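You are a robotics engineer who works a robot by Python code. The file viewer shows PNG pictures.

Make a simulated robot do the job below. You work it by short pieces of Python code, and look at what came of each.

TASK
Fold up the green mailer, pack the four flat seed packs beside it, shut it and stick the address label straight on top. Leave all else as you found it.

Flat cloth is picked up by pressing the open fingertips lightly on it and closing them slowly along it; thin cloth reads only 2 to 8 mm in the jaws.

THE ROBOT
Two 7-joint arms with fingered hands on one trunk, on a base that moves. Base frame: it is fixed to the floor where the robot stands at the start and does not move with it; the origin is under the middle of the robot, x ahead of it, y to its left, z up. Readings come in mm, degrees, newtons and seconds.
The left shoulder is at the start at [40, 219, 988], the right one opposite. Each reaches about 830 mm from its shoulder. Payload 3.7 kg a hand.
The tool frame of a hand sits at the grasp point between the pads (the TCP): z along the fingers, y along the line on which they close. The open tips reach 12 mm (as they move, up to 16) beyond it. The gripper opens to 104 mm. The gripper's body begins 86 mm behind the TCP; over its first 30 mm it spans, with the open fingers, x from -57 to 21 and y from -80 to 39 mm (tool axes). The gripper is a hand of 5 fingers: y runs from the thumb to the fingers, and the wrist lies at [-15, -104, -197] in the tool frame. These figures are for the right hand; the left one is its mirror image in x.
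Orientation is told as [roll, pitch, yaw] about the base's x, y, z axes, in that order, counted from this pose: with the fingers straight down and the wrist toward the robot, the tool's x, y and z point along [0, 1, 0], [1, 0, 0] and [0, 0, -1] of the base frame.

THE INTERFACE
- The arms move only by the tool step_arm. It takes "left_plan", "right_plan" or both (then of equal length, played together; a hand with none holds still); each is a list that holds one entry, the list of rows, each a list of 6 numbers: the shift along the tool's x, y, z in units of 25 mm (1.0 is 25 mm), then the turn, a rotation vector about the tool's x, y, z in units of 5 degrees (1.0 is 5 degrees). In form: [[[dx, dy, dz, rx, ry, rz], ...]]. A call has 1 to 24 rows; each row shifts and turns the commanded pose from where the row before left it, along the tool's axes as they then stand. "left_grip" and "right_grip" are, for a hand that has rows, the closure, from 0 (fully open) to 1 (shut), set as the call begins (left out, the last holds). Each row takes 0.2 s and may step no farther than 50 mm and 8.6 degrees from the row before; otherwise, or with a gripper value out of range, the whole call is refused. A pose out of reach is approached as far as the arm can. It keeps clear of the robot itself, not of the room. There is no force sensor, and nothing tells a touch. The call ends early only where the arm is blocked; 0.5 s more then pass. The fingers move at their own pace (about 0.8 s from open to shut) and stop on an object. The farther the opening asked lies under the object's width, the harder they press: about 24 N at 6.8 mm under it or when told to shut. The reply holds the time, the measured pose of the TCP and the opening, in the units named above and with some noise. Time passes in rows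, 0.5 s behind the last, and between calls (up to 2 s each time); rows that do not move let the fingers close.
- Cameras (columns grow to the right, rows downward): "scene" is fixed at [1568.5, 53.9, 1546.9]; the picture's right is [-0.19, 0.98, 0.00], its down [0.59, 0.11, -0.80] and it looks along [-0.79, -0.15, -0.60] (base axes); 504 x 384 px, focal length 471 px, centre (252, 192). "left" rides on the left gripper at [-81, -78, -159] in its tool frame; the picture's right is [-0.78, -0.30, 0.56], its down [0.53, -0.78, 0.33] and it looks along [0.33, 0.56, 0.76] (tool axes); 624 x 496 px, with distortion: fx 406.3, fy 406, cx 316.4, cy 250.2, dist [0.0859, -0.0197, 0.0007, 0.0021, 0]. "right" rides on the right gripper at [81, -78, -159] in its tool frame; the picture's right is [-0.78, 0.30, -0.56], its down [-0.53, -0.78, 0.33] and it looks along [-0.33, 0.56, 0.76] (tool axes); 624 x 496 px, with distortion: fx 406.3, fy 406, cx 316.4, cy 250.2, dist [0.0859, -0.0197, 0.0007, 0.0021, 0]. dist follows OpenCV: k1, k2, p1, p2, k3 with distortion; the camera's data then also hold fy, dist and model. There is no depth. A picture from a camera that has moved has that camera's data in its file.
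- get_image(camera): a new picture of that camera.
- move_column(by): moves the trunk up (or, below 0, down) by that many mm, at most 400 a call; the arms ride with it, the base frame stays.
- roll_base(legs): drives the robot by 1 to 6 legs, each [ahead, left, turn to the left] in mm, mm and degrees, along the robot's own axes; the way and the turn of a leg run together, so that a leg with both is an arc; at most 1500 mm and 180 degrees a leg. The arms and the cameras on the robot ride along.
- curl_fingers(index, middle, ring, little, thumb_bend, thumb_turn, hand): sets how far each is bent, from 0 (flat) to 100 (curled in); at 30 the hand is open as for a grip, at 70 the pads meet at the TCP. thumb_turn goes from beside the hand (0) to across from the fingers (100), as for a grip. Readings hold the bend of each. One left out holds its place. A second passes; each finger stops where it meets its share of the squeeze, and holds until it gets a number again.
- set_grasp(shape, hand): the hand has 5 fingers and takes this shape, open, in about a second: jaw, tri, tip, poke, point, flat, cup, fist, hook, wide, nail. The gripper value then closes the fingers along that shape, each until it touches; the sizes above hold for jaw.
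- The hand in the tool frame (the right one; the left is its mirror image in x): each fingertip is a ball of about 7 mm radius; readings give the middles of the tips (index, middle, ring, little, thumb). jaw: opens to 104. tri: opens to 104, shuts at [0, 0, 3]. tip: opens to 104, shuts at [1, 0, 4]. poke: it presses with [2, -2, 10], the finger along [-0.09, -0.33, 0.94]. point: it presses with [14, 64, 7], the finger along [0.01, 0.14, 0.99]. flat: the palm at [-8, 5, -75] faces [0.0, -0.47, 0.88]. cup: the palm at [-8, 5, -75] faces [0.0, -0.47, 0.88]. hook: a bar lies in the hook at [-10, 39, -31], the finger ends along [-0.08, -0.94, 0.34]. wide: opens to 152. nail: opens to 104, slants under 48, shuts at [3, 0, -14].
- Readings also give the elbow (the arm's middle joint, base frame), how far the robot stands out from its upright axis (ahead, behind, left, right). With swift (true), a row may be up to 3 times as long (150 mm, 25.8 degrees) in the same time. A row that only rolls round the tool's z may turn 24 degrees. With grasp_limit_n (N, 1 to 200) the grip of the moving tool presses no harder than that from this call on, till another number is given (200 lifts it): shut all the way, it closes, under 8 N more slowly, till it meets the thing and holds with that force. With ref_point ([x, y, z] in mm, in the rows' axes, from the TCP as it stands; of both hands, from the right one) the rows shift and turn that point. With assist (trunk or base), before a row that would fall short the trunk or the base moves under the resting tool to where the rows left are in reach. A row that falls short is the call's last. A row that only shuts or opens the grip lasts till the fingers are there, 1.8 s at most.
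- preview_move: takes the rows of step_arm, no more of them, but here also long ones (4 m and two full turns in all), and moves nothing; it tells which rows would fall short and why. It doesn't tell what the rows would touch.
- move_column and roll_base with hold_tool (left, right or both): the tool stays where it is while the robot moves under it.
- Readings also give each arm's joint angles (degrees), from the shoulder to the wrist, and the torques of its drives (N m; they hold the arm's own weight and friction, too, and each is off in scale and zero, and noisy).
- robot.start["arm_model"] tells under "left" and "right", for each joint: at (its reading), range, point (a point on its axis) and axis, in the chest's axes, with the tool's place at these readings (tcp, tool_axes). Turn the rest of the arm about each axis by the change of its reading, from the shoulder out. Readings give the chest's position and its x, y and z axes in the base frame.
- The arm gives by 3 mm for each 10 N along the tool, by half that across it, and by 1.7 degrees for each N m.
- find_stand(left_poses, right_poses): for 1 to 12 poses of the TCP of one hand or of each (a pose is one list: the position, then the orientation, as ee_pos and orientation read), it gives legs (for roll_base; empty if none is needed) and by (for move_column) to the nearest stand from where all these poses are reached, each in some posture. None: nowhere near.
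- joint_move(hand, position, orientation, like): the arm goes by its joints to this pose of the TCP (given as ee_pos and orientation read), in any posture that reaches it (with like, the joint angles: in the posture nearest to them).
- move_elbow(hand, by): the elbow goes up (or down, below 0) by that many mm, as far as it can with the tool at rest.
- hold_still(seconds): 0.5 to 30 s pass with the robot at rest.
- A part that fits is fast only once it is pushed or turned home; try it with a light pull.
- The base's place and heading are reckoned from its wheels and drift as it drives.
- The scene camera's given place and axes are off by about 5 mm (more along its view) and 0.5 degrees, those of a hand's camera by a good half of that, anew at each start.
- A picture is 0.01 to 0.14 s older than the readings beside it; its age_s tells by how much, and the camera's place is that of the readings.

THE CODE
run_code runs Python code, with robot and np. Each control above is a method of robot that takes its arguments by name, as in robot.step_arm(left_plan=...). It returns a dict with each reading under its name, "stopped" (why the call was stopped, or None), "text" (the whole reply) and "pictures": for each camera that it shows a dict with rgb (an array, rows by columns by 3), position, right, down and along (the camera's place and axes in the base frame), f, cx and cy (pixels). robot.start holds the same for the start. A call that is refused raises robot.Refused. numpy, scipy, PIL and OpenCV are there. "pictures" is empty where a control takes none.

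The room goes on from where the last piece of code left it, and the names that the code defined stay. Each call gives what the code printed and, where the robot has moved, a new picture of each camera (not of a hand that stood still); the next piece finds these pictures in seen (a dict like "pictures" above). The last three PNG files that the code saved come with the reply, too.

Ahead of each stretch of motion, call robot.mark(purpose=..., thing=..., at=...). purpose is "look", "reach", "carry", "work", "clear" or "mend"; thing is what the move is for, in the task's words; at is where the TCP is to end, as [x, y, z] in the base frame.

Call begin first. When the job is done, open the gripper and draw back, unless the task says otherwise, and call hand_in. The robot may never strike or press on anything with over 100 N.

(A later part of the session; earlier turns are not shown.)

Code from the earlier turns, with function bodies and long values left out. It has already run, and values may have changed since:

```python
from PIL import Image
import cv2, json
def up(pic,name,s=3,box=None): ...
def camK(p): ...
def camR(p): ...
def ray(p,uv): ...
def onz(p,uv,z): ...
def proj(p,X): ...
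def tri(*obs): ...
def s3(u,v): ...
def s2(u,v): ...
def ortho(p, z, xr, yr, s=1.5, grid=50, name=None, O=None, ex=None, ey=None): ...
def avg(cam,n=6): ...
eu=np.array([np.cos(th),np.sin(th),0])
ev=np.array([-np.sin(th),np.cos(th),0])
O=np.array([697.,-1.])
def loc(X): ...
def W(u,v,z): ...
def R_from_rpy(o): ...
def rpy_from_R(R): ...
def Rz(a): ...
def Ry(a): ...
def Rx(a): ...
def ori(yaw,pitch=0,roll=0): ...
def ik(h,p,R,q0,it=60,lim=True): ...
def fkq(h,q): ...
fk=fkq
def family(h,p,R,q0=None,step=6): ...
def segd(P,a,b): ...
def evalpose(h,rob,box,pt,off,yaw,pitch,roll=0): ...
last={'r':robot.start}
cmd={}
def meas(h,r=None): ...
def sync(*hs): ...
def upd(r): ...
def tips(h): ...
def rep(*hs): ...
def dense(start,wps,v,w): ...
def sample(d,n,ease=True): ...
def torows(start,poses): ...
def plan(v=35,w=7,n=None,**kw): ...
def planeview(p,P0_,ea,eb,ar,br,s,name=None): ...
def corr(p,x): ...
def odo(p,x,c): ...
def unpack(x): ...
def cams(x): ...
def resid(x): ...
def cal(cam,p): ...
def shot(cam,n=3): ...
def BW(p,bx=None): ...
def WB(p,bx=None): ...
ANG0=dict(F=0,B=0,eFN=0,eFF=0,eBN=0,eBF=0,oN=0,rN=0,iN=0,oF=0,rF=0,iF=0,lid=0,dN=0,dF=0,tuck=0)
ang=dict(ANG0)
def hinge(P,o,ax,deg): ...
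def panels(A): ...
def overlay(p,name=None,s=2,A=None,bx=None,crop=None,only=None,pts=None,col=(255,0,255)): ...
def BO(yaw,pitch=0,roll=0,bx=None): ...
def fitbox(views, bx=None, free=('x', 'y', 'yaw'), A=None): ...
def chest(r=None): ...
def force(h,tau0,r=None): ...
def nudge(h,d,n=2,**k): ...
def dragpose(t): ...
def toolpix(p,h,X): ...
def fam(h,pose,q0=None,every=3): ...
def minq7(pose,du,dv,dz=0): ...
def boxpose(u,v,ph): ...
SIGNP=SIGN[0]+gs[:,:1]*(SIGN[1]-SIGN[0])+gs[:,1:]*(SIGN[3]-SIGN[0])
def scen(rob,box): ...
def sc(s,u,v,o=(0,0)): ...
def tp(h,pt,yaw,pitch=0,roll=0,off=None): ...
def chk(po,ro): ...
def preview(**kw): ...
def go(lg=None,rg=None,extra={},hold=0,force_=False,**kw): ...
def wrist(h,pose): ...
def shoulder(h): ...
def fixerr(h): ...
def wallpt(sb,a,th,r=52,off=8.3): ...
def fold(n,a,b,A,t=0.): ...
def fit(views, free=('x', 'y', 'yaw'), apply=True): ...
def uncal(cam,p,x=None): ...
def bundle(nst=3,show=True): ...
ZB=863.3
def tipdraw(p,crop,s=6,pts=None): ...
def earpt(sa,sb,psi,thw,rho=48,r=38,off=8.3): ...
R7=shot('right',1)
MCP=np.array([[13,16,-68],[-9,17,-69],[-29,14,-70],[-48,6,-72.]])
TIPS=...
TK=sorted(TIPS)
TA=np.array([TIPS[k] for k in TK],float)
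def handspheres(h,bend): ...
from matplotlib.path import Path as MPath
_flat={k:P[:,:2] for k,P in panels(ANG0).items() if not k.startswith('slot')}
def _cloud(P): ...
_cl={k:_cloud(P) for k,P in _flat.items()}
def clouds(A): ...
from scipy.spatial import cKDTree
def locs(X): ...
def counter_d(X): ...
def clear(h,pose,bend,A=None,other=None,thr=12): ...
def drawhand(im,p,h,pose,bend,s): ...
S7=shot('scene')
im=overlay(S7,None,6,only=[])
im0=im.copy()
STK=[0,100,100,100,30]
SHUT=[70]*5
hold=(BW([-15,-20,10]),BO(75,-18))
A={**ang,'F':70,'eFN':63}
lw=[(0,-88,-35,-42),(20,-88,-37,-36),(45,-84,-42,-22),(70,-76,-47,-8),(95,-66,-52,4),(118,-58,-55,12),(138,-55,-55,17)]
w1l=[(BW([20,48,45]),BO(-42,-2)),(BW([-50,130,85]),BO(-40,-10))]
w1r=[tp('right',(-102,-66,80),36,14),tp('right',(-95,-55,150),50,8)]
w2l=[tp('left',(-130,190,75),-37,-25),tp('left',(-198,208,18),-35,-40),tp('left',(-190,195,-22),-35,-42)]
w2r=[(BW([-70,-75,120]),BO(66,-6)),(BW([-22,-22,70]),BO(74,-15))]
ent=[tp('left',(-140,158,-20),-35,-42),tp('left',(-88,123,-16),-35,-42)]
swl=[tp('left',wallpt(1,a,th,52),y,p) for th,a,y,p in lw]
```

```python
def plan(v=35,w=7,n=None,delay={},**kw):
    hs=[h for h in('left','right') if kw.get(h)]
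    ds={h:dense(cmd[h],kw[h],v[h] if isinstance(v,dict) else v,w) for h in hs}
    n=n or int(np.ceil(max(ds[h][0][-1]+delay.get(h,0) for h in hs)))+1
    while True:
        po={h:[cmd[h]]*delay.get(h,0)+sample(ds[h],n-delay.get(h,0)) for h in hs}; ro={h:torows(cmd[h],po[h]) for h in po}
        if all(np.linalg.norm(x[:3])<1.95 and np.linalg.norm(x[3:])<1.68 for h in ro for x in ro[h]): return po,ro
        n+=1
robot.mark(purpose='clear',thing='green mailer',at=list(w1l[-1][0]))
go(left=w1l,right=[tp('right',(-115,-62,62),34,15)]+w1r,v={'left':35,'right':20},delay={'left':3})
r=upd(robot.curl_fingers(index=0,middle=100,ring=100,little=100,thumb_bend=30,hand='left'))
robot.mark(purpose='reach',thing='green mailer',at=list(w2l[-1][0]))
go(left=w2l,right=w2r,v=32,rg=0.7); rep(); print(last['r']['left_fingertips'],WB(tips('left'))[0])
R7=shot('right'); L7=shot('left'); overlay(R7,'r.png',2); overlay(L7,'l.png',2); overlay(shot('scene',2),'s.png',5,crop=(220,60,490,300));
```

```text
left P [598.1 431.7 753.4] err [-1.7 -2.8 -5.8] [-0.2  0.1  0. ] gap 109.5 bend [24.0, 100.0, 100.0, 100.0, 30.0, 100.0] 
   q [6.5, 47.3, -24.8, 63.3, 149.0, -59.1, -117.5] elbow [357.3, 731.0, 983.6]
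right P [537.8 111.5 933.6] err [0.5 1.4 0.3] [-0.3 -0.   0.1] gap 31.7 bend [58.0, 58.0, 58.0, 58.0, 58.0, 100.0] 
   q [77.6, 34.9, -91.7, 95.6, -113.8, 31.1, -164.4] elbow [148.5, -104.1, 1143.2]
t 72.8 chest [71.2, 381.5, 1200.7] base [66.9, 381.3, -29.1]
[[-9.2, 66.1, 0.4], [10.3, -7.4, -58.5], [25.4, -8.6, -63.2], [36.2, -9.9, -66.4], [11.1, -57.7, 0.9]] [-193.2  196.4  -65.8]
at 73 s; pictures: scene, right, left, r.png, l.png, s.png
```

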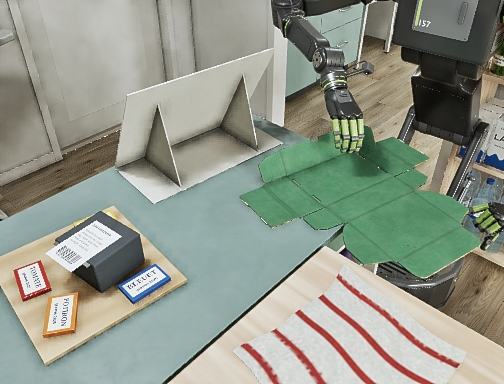

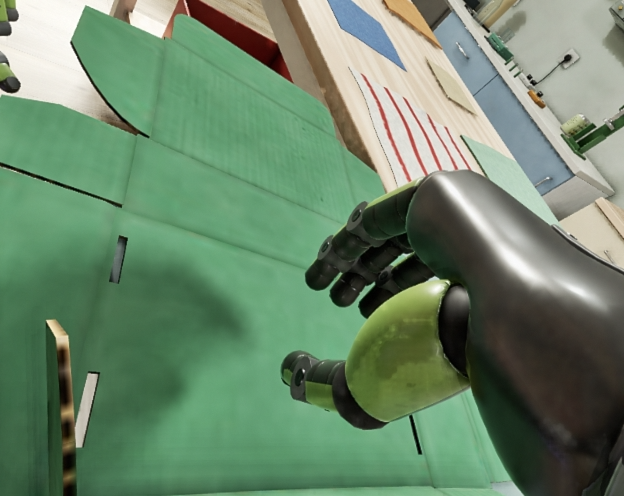

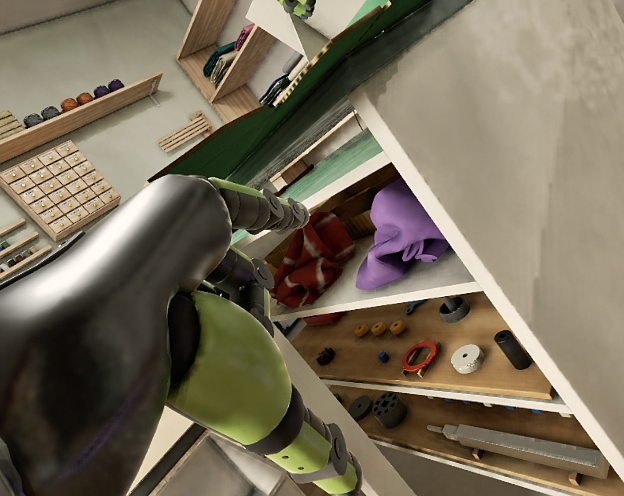

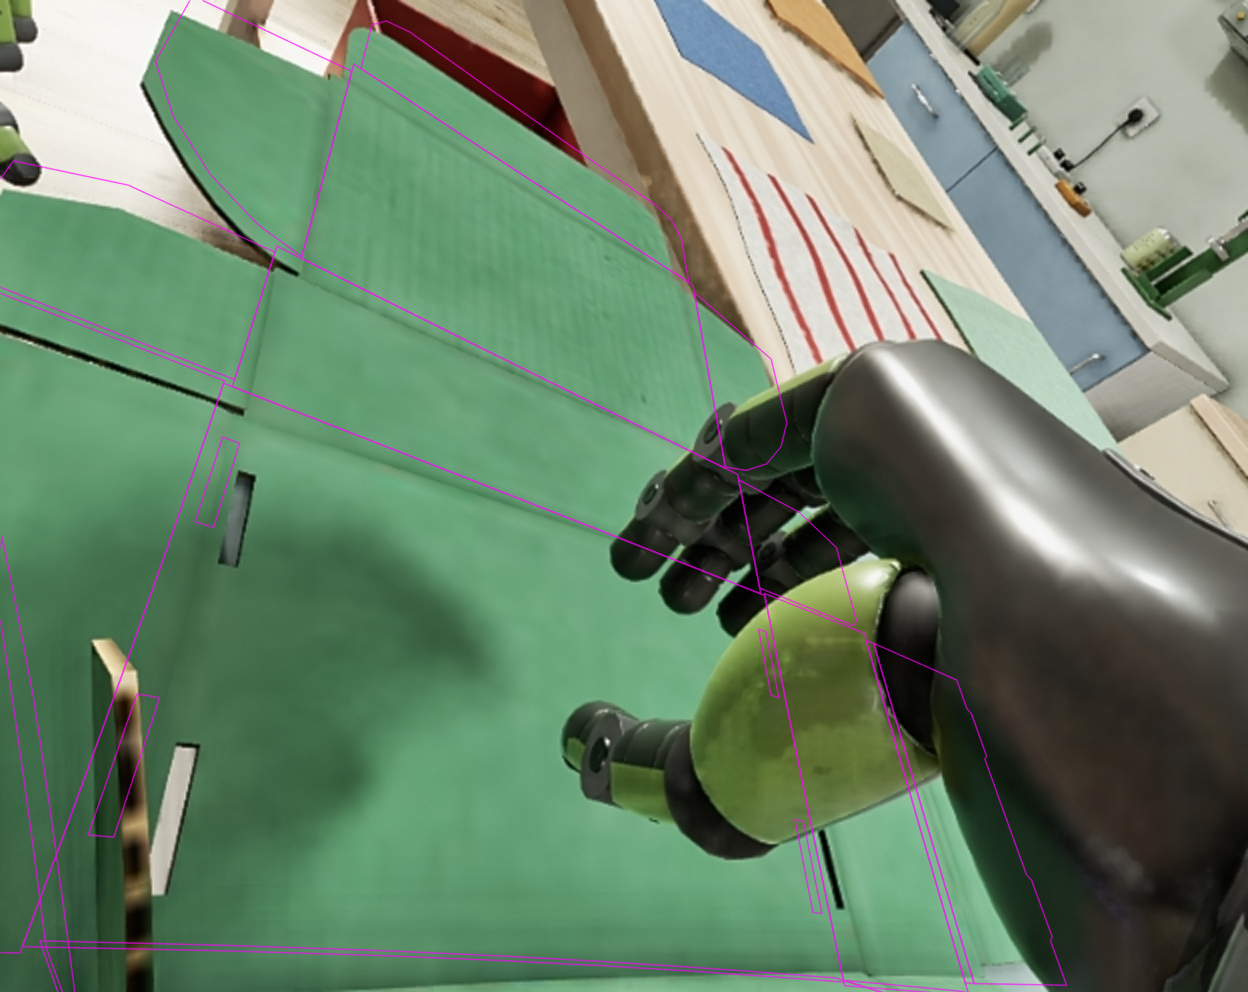

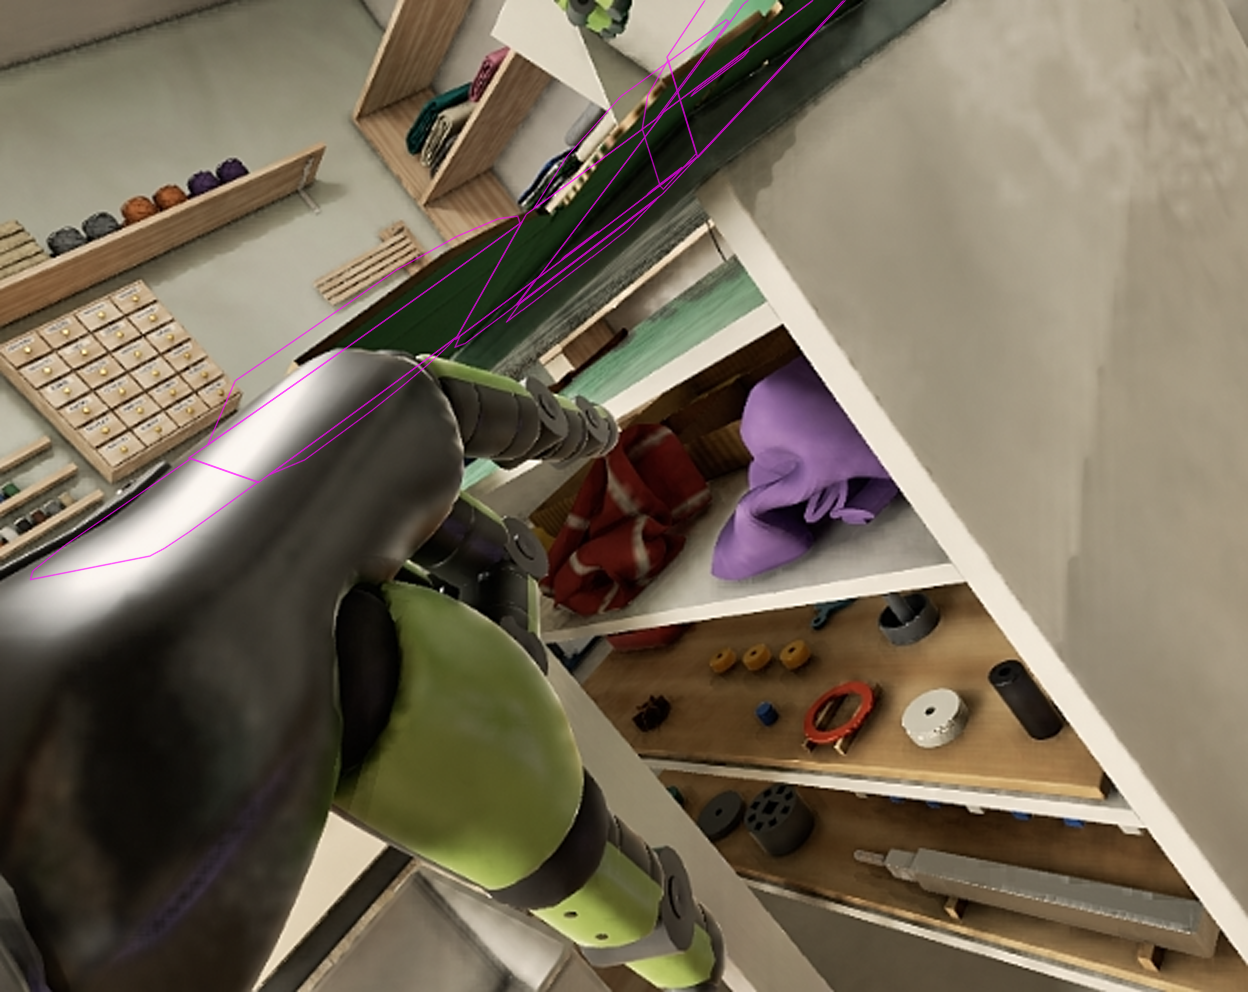

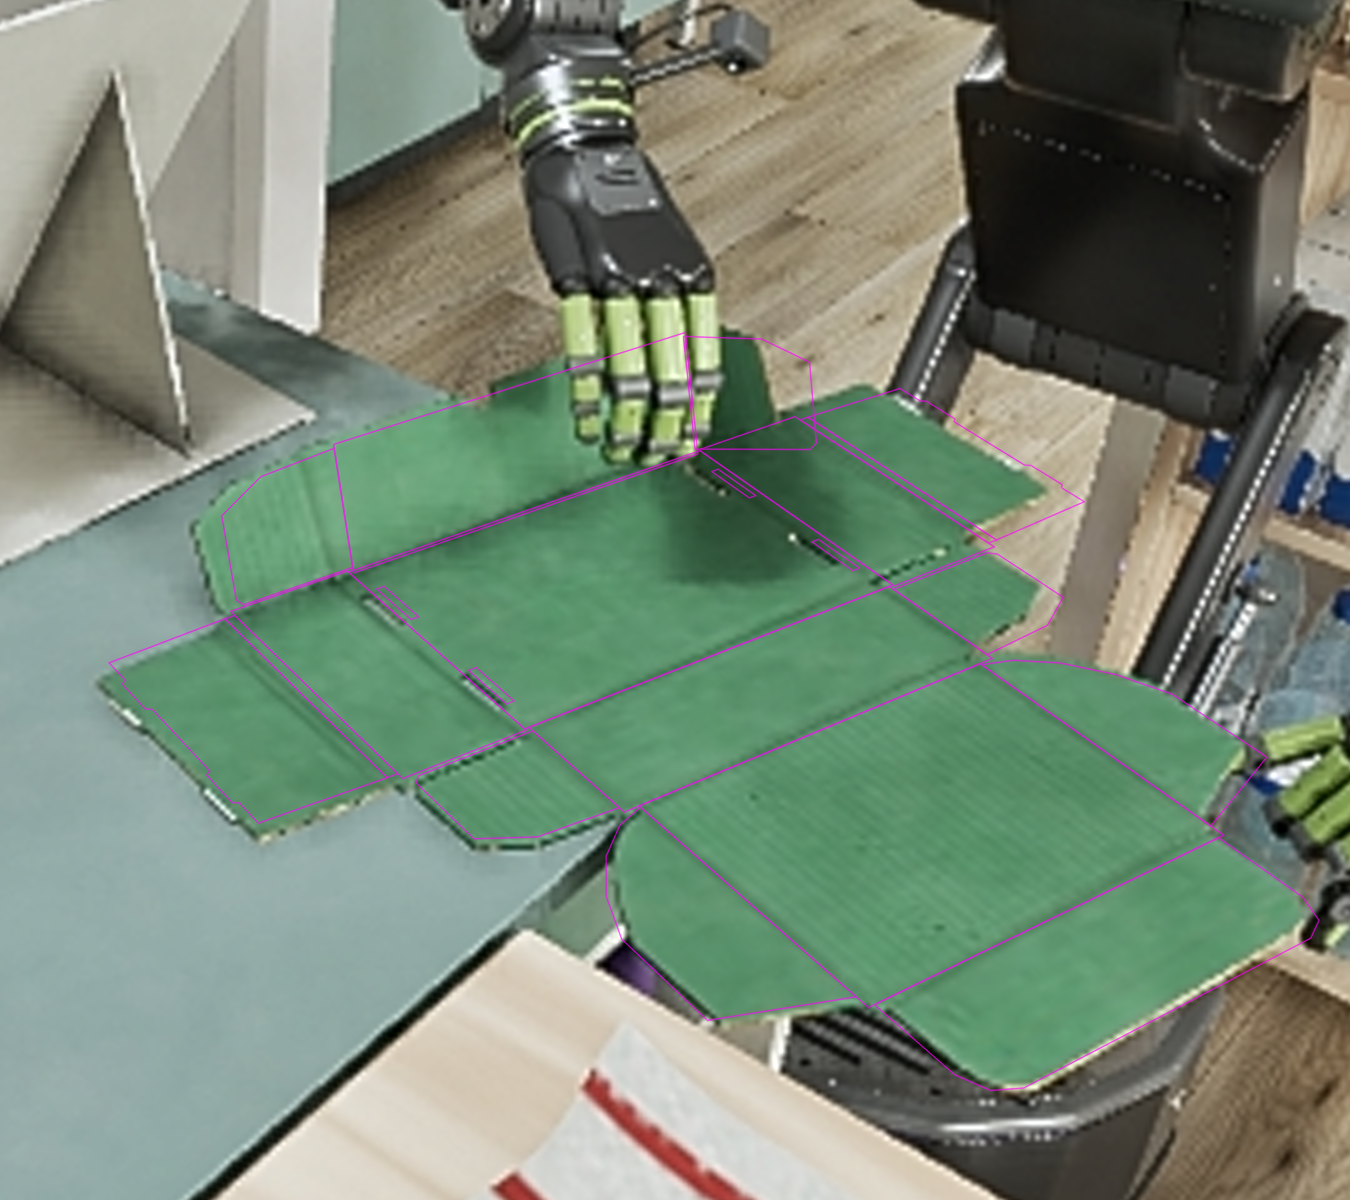

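```python
S7=shot('scene',4); o=(220,60)
fit([(R7,[('base',-108.7,38.8,s2(237,519)),('base',-108.7,-38.8,s2(174,818)),('base',108.7,-38.8,s2(832,869)),('base',-112.9,75.5,s2(243,411)),('e',-180.8,-124,s2(128,672)),('e',-180.8,-80,s2(101,640))]),
     (S7,[('o',256.8,-67.8,sc(5,98,683,o)),('o',-256.8,67.8,sc(5,1047,490,o)),('e',180.8,-124,sc(5,195,526,o)),('w',112.6,-141.5,sc(5,305,448,o))])],('x','y','yaw','F','eFN'))
overlay(R7,'r.png',2); overlay(S7,'s.png',5,crop=(220,60,490,300)); print(last['r']['left_bend'],last['r']['left_shape'])
```

```text
res [ 0.7  0.3 -1.8 -1.  -2.1 -1.5  0.9  1.5 -0.4 -0.5  0.7  2.  -0.8 -0.4  0.5  0.1 -0.6 -0.1 -1.6  0.6]
{'x': 570.6, 'y': 97.3, 'yaw': -47.0, 'F': 60.3, 'eFN': 71.9} local [-158.2   25.2] -18.2
[24.0, 100.0, 100.0, 100.0, 30.0, 100.0] fingers
at 73 s; pictures: r.png, s.png
```

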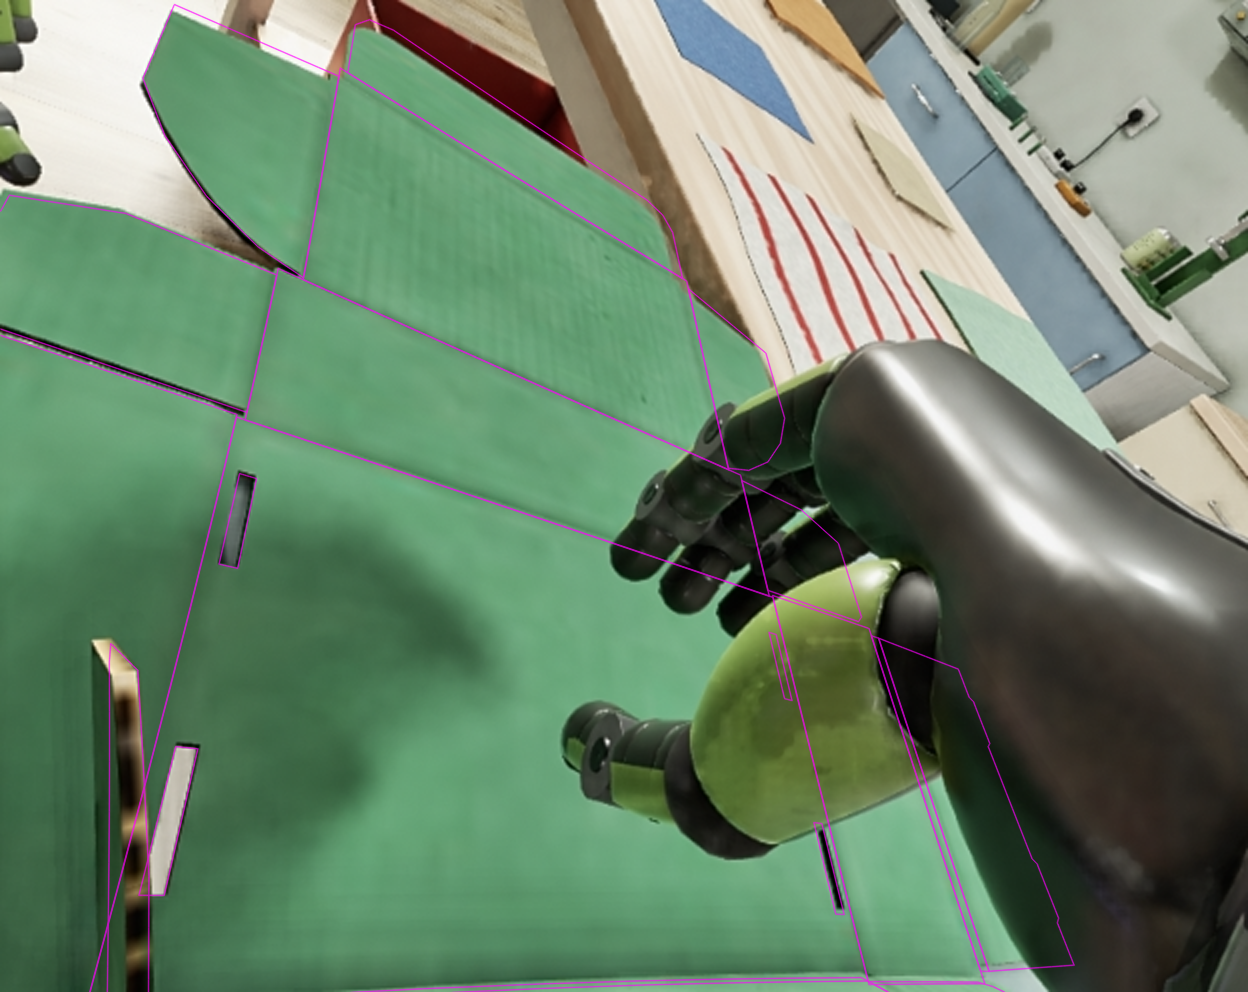

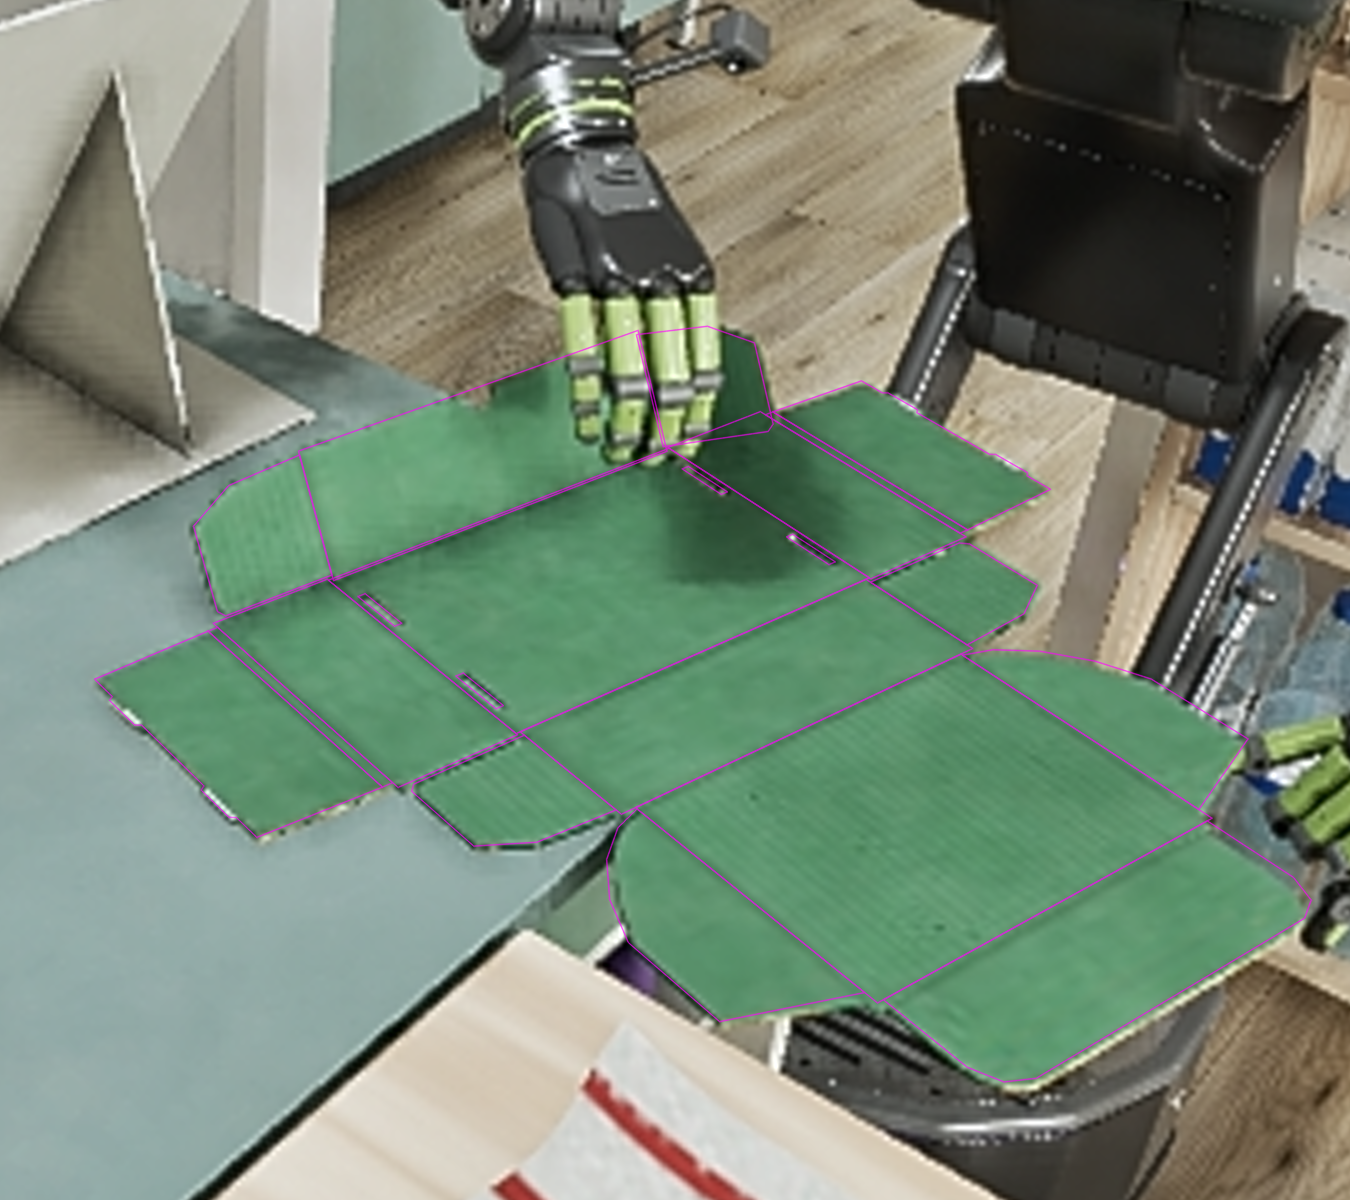

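```python
OPEN=[30]*5
hold=(BW([18,-58,10.5]),BO(76,0))
wr=[(BW([5,-60,85]),BO(76,-4)),(BW([18,-60,24]),BO(76,0))]
for p in wr+[hold]: print(clear('right',p,OPEN))
A=dict(ang)
for th in (110,125,138): A['B']=th; print(th,clear('right',hold,OPEN,A))
preview(right=wr+[hold]); fam('right',hold,every=5)
```

```text
[]
['thumb2~F -2']
['middle3~base -0', 'thumb1~F -7', 'middle3~counter 2']
110 ['middle3~base -0', 'thumb1~F -7', 'middle3~counter 2']
125 ['middle3~base -0', 'thumb1~F -7', 'middle3~counter 2']
138 ['middle3~base -0', 'thumb1~F -7', 'cuff~lid -9', 'cuff~tuck -23', 'middle3~counter 2']
rows 5 ['right hand would fall short: row 2, 3 (row 2: joint 3, 5 at its end (1 is at the shoulder); short by 12.0 mm and 3.0 degrees; another posture of the arm reaches the last pose; with assist the robot looks for a place from which the rows are in reach)']
[ 102.   16. -142.   74.  160.  -18.  -52.] [-391. -265. 1252.]
[  98.   20. -133.   74.  137.  -21.  -36.] [-394. -285. 1232.]
[  92.   25. -119.   74.  116.  -28.  -24.] [-401. -306. 1200.]
[  82.   28. -101.   74.   98.  -38.  -18.] [-411. -320. 1155.]
[ 70.  28. -80.  74.  84. -49. -18.] [-424. -321. 1104.]
[ 58.  25. -60.  74.  71. -61. -21.] [-439. -304. 1054.]
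[ 49.  17. -40.  74.  57. -72. -27.] [-455. -268. 1010.]
[ 42.   6. -21.  74.  42. -82. -36.] [-468. -216.  981.]
[ 40.  -6.  -3.  74.  26. -89. -47.] [-477. -155.  972.]
[ 41. -18.  14.  74.  10. -93. -59.] [-480.  -96.  985.]
at 73 s; pictures: scene
```

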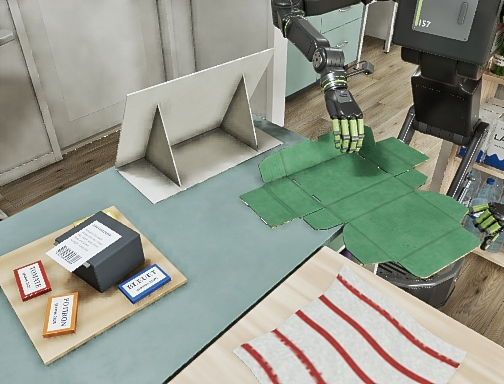

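```python
def qpose(h,q):
    c,Rc=chest(); P,R,pts,_=fk(h,q); return (c+Rc@P,Rc@R),pts@Rc.T+c
def iksol(h,pose,q0):
    c,Rc=chest(); return ik(h,Rc.T@(pose[0]-c),Rc.T@pose[1],q0,200)
def sweepcheck(h,q0,q1,bend,n=13,thr=60):
    for t in np.linspace(0,1,n):
        pose,pts=qpose(h,np.array(q0)*(1-t)+np.array(q1)*t); P,r,nm=handspheres(h,bend); X=pose[0]+P@pose[1].T
        print(round(t,2),WB(pose[0]).round(),'low',round((X[:,2]-r).min()-ZB),'sign',round((cKDTree(SIGNP).query(locs(X))[0]-r).min()),'arm-sign',round(segd(SIGNP,loc(pts[3]),loc(pts[5]))))
q0=last['r']['right_joint angles']
pa=(BW([-30,-15,150]),BO(72,-16)); pb=(BW([10,-50,135]),BO(76,-4))
qa,e=iksol('right',pa,q0); qb,e2=iksol('right',pb,[90,28,-101,85,98,-45,-18]); print(qa,e,qb,e2)
sweepcheck('right',qa,qb,OPEN)
print(); sweepcheck('right',q0,qb,OPEN)
```

```text
[  85.8   36.5  -89.2   97.9 -103.4   36.3 -167.7] 0.10342559060345362 [ 93.2  32.7 -97.4  83.  101.1 -44.2 -11.8] 0.05291860438917237
0.0 [-30. -15. 150.] low 124 sign 95 arm-sign 139
0.08 [-66.  14. 179.] low 154 sign 92 arm-sign 136
0.17 [-82.  38. 224.] low 197 sign 88 arm-sign 132
0.25 [-72.  53. 272.] low 216 sign 85 arm-sign 129
0.33 [-41.  58. 313.] low 235 sign 82 arm-sign 126
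0.42 [  6.  53. 337.] low 252 sign 79 arm-sign 123
0.5 [ 57.  38. 337.] low 261 sign 69 arm-sign 121
0.58 [100.  17. 315.] low 242 sign 37 arm-sign 118
0.67 [126.  -6. 274.] low 204 sign 44 arm-sign 115
0.75 [129. -27. 226.] low 189 sign 69 arm-sign 113
0.83 [107. -42. 180.] low 163 sign 67 arm-sign 111
0.92 [ 65. -50. 147.] low 133 sign 65 arm-sign 109
1.0 [ 10. -50. 135.] low 121 sign 64 arm-sign 108

0.0 [-34. -14.  72.] low 47 sign 94 arm-sign 135
0.08 [-65.  14. 105.] low 81 sign 88 arm-sign 129
0.17 [-77.  39. 153.] low 126 sign 83 arm-sign 124
0.25 [-64.  55. 205.] low 149 sign 78 arm-sign 120
0.33 [-31.  60. 250.] low 173 sign 73 arm-sign 115
0.42 [ 16.  53. 279.] low 195 sign 70 arm-sign 112
0.5 [ 65.  37. 285.] low 209 sign 49 arm-sign 109
0.58 [107.  13. 270.] low 200 sign 37 arm-sign 106
0.67 [131. -11. 238.] low 179 sign 53 arm-sign 105
0.75 [131. -33. 199.] low 165 sign 61 arm-sign 104
0.83 [108. -47. 162.] low 143 sign 61 arm-sign 104
0.92 [ 65. -53. 138.] low 125 sign 62 arm-sign 105
1.0 [ 10. -50. 135.] low 121 sign 64 arm-sign 108
at 73 s; pictures: none, as the robot has not moved
```

```python
pb=(BW([-35,-30,135]),BO(74,-4)); qb,e2=iksol('right',pb,[92,36,-97,92,101,-44,-12]); print(qb,e2)
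robot.mark(purpose='reach',thing='green mailer',at=list(hold[0]))
r=upd(robot.joint_move(hand='right',position=[float(x) for x in pb[0]],orientation=[float(x) for x in rpy_from_R(pb[1])],like=[float(x) for x in qb]))
cmd['right']=pb; rep()
hold=(BW([18,-66,10.5]),BO(76,0)); wr=[(BW([5,-66,90]),BO(76,-2)),(BW([18,-68,24]),BO(76,0))]
preview(right=wr+[hold])
```

```text
[  96.2   32.  -101.2   93.    90.9  -40.9    6. ] 0.2295090638494102
left P [598.1 431.6 753.3] err [-1.7 -2.9 -5.9] [-0.2  0.1  0. ] gap 142.6 bend [0.0, 100.0, 100.0, 100.0, 30.0, 100.0] 
   q [6.6, 47.1, -24.9, 62.9, 149.0, -59.3, -117.7] elbow [359.2, 729.9, 984.5]
right P [525.  103.4 998.1] err [ 0.3  1.  -0.2] [0.2 0.1 0.1] gap 31.8 bend [58.0, 58.0, 58.0, 58.0, 58.0, 100.0] 
   q [96.3, 32.0, -101.4, 93.1, 91.2, -40.8, 5.9] elbow [165.2, -94.2, 1228.5]
t 77.9 chest [71.8, 381.7, 1200.1] base [66.9, 381.3, -29.1]
rows 6 ['every row is in reach']
at 78 s; pictures: scene, right, left
```

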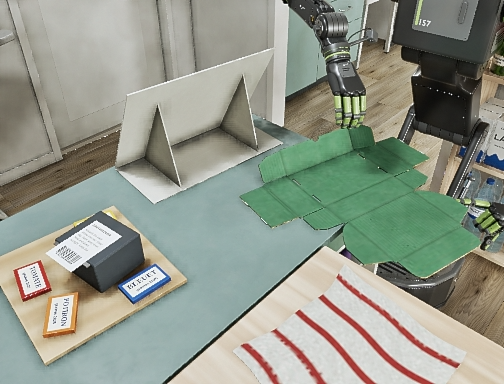

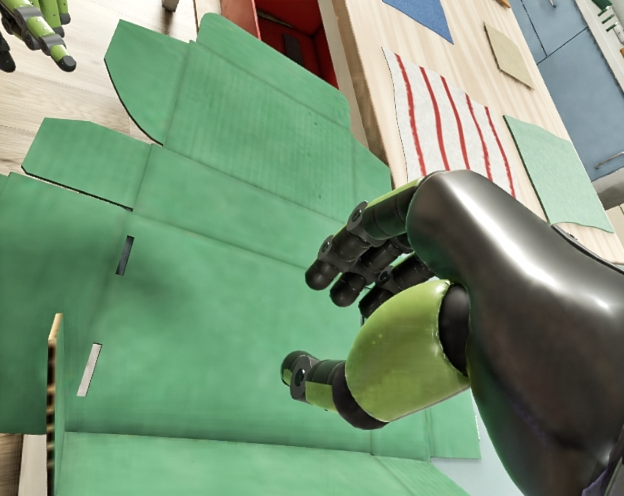

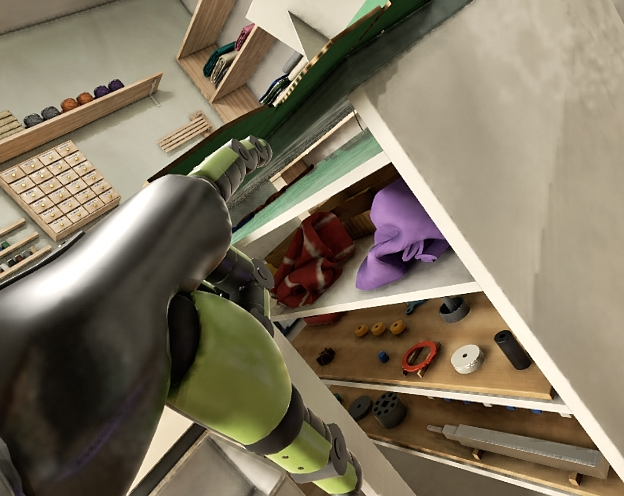

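```python
go(right=wr,v=20,rg=0.0); rep('right'); print(WB(tips('right')))
sync(); tauR=np.array(last['r']['right_joint torques'])
hz=WB(tips('right'))[:2,2].min()
go(right=[(cmd['right'][0]-[0,0,hz-7.5+6],None)],left=[tp('left',(-140,158,-21),-35,-42),tp('left',(-88,124,-17),-35,-42)],v={'left':22,'right':8}); rep(); print(force('right',tauR),WB(tips('right'))[:,2],WB(tips('left'))[0])
R7=shot('right'); overlay(R7,'r.png',2); overlay(shot('left',1),'l.png',2);
```

```text
right P [535.   37.9 887. ] err [ 1.8  0.2 -0.3] [ 0.1 -0.3  0.2] gap 104.0 bend [30.0, 30.0, 30.0, 34.0, 30.0, 97.0] 
   q [82.9, 30.6, -100.4, 76.2, 98.6, -38.8, -18.4] elbow [171.0, -92.5, 1163.1]
t 79.8 chest [71.8, 381.6, 1200.3] base [66.9, 381.3, -29.1]
[[  27.1   -8.1   21. ]
 [  44.5  -11.7   19.9]
 [  60.8  -15.6   23.8]
 [  73.7  -24.4   40.5]
 [   4.7 -123.8   21.5]]
left P [603.5 302.3 763.9] err [-0.2 -0.1 -0.3] [-0.1  0.1  0.1] gap 142.6 bend [0.0, 100.0, 100.0, 100.0, 30.0, 100.0] 
   q [13.4, 35.8, -27.3, 70.0, 134.5, -42.8, -105.9] elbow [365.4, 671.4, 947.8]
right P [534.1  37.2 874.1] err [-0.9 -0.7  5.5] [ 0.1 -0.8 -0. ] gap 104.0 bend [30.0, 30.0, 30.0, 34.0, 30.0, 97.0] 
   q [81.8, 30.3, -101.7, 75.4, 99.3, -35.9, -19.8] elbow [171.2, -87.6, 1156.0]
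t 82.2 chest [70.4, 381.4, 1200.4] base [66.9, 381.3, -29.1]
[1.7 0.5 4.9] [ 8.8  7.8 11.8 28.5  8.2] [-89.  123.3 -16.9]
at 82 s; pictures: scene, right, left, r.png, l.png
```

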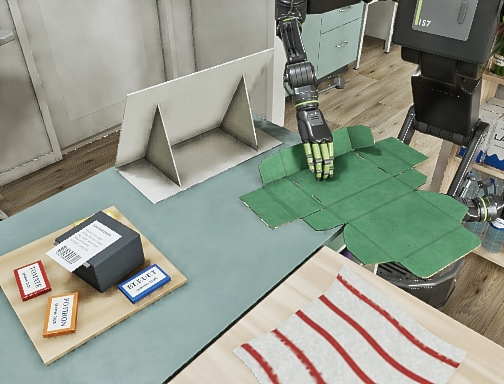

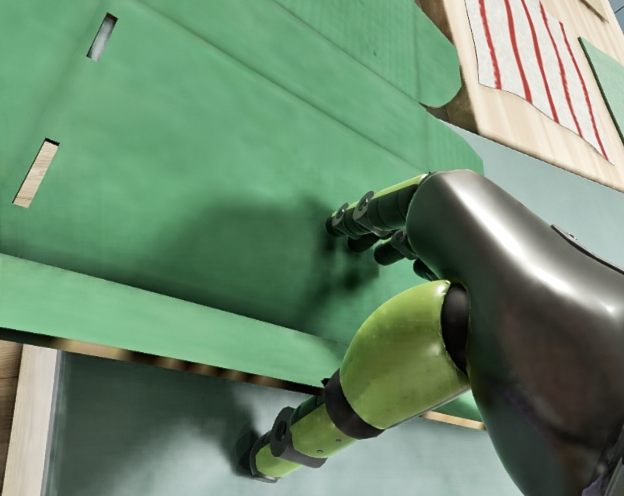

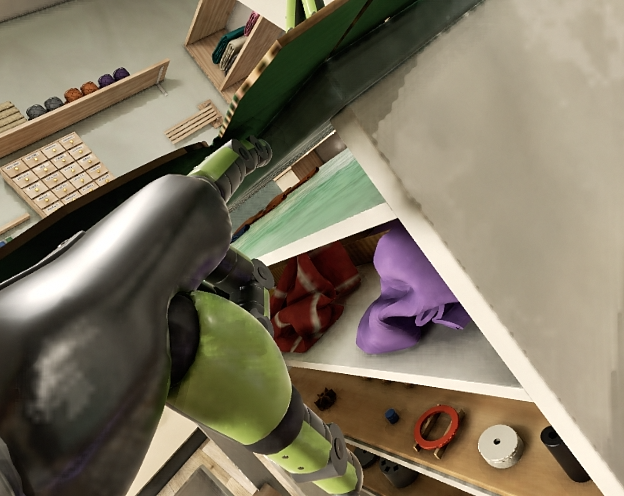

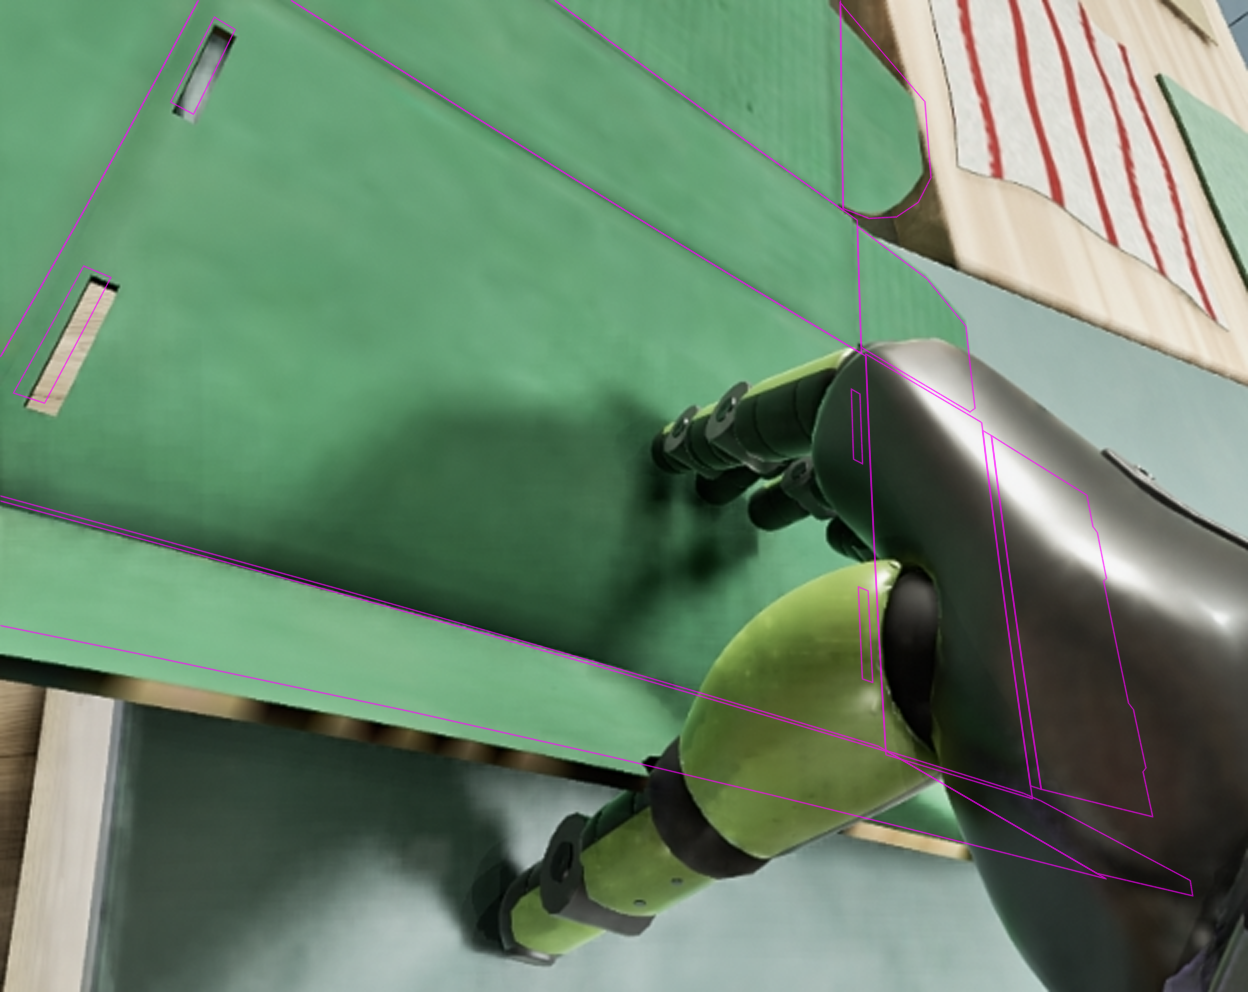

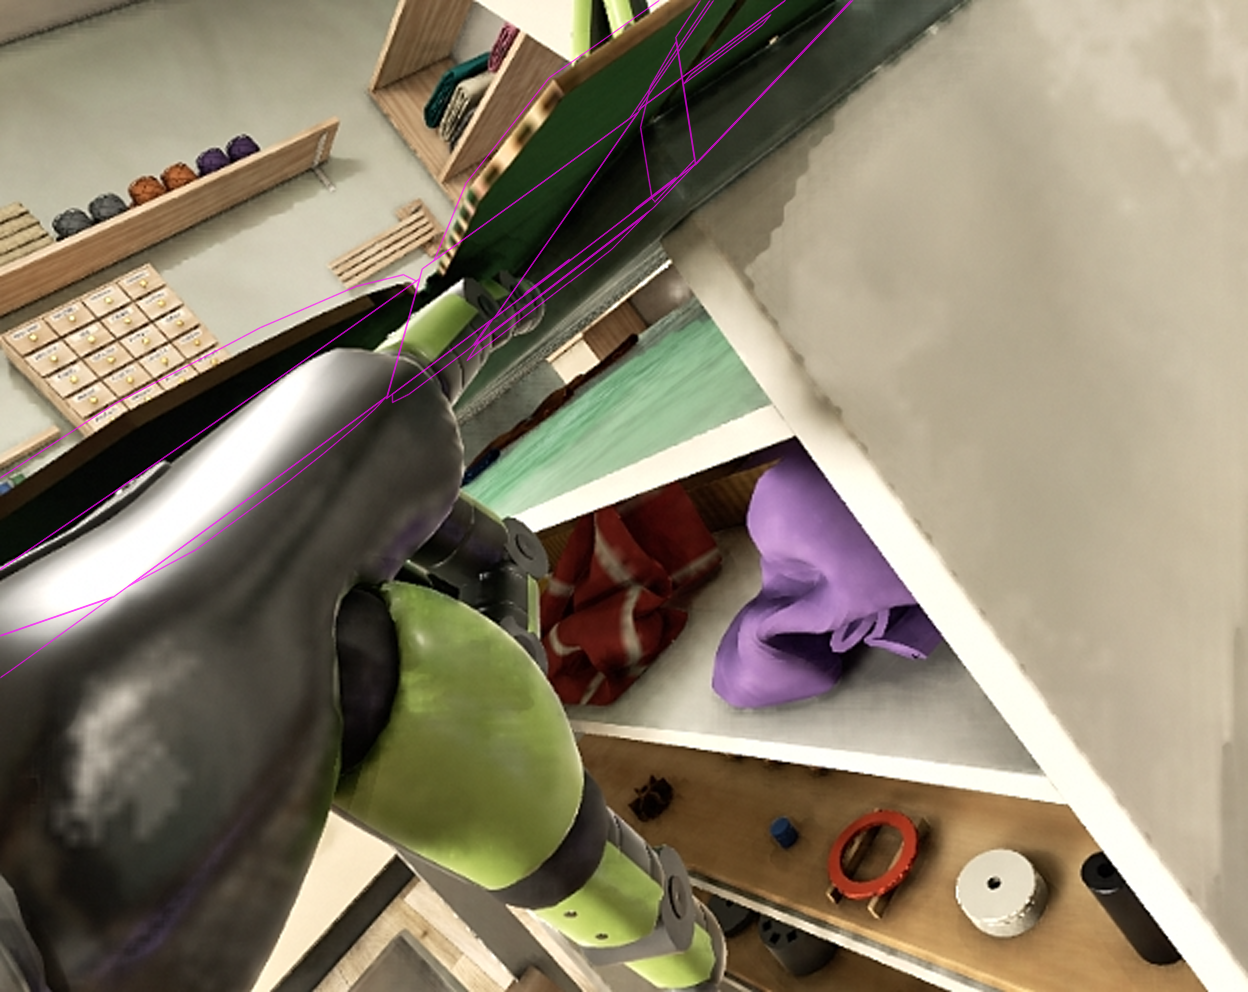

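```python
fit([(R7,[('base',-108.7,38.8,s2(204,74)),('base',-108.7,-38.8,s2(72,346)),('base',112.9,75.5,s2(860,347)),('base',104.3,144,s2(839,207)),('w',-11,-141.5,s2(648,780))])],('x','y','yaw','F'))
lw=[(8,-88,-36,-40),(25,-84,-38,-33),(45,-72,-43,-21),(70,-55,-49,-7),(95,-45,-53,5)]
swl=[tp('left',wallpt(1,a,th,52),y,p) for th,a,y,p in lw]
robot.mark(purpose='work',thing='green mailer',at=list(swl[-1][0]))
nudge('right',[0,0,-3],1)
go(left=swl,v=14); rep(); print(force('right',tauR),WB(tips('left'))[0])
ang['B']=95; R7=shot('right',1); overlay(R7,'r.png',2); overlay(shot('left',1),'l.png',2); overlay(shot('scene',2),'s.png',5,crop=(220,40,490,280));
```

```text
res [-0.4 -0.5 -0.5 -0.5  0.7  0.4  1.1 -0.5  0.9  0.3]
{'x': 570.7, 'y': 95.9, 'yaw': -46.1, 'F': 60.3} local [-157.3   24. ] -17.3
left P [623.8 281.3 899.1] err [2.8 4.6 0.1] [ 0.3 -0.5  0.5] gap 141.2 bend [1.0, 100.0, 100.0, 100.0, 30.0, 100.0] 
   q [64.2, 42.5, -66.8, 82.0, 89.2, -66.1, -37.9] elbow [504.8, 621.7, 1100.2]
right P [535.8  35.4 874.5] err [ 0.8 -2.5  8.9] [ 0.4 -1.1 -0.3] gap 102.0 bend [30.0, 31.0, 30.0, 33.0, 2.0, 98.0] 
   q [81.4, 30.4, -101.4, 75.0, 99.3, -35.6, -20.0] elbow [171.0, -91.3, 1155.9]
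t 86.0 chest [70.7, 381.0, 1202.4] base [66.9, 381.3, -29.1]
[ 0.4 -2.8 11.2] [-44.9  83.3  51.2]
at 86 s; pictures: scene, left, r.png, l.png, s.png
```

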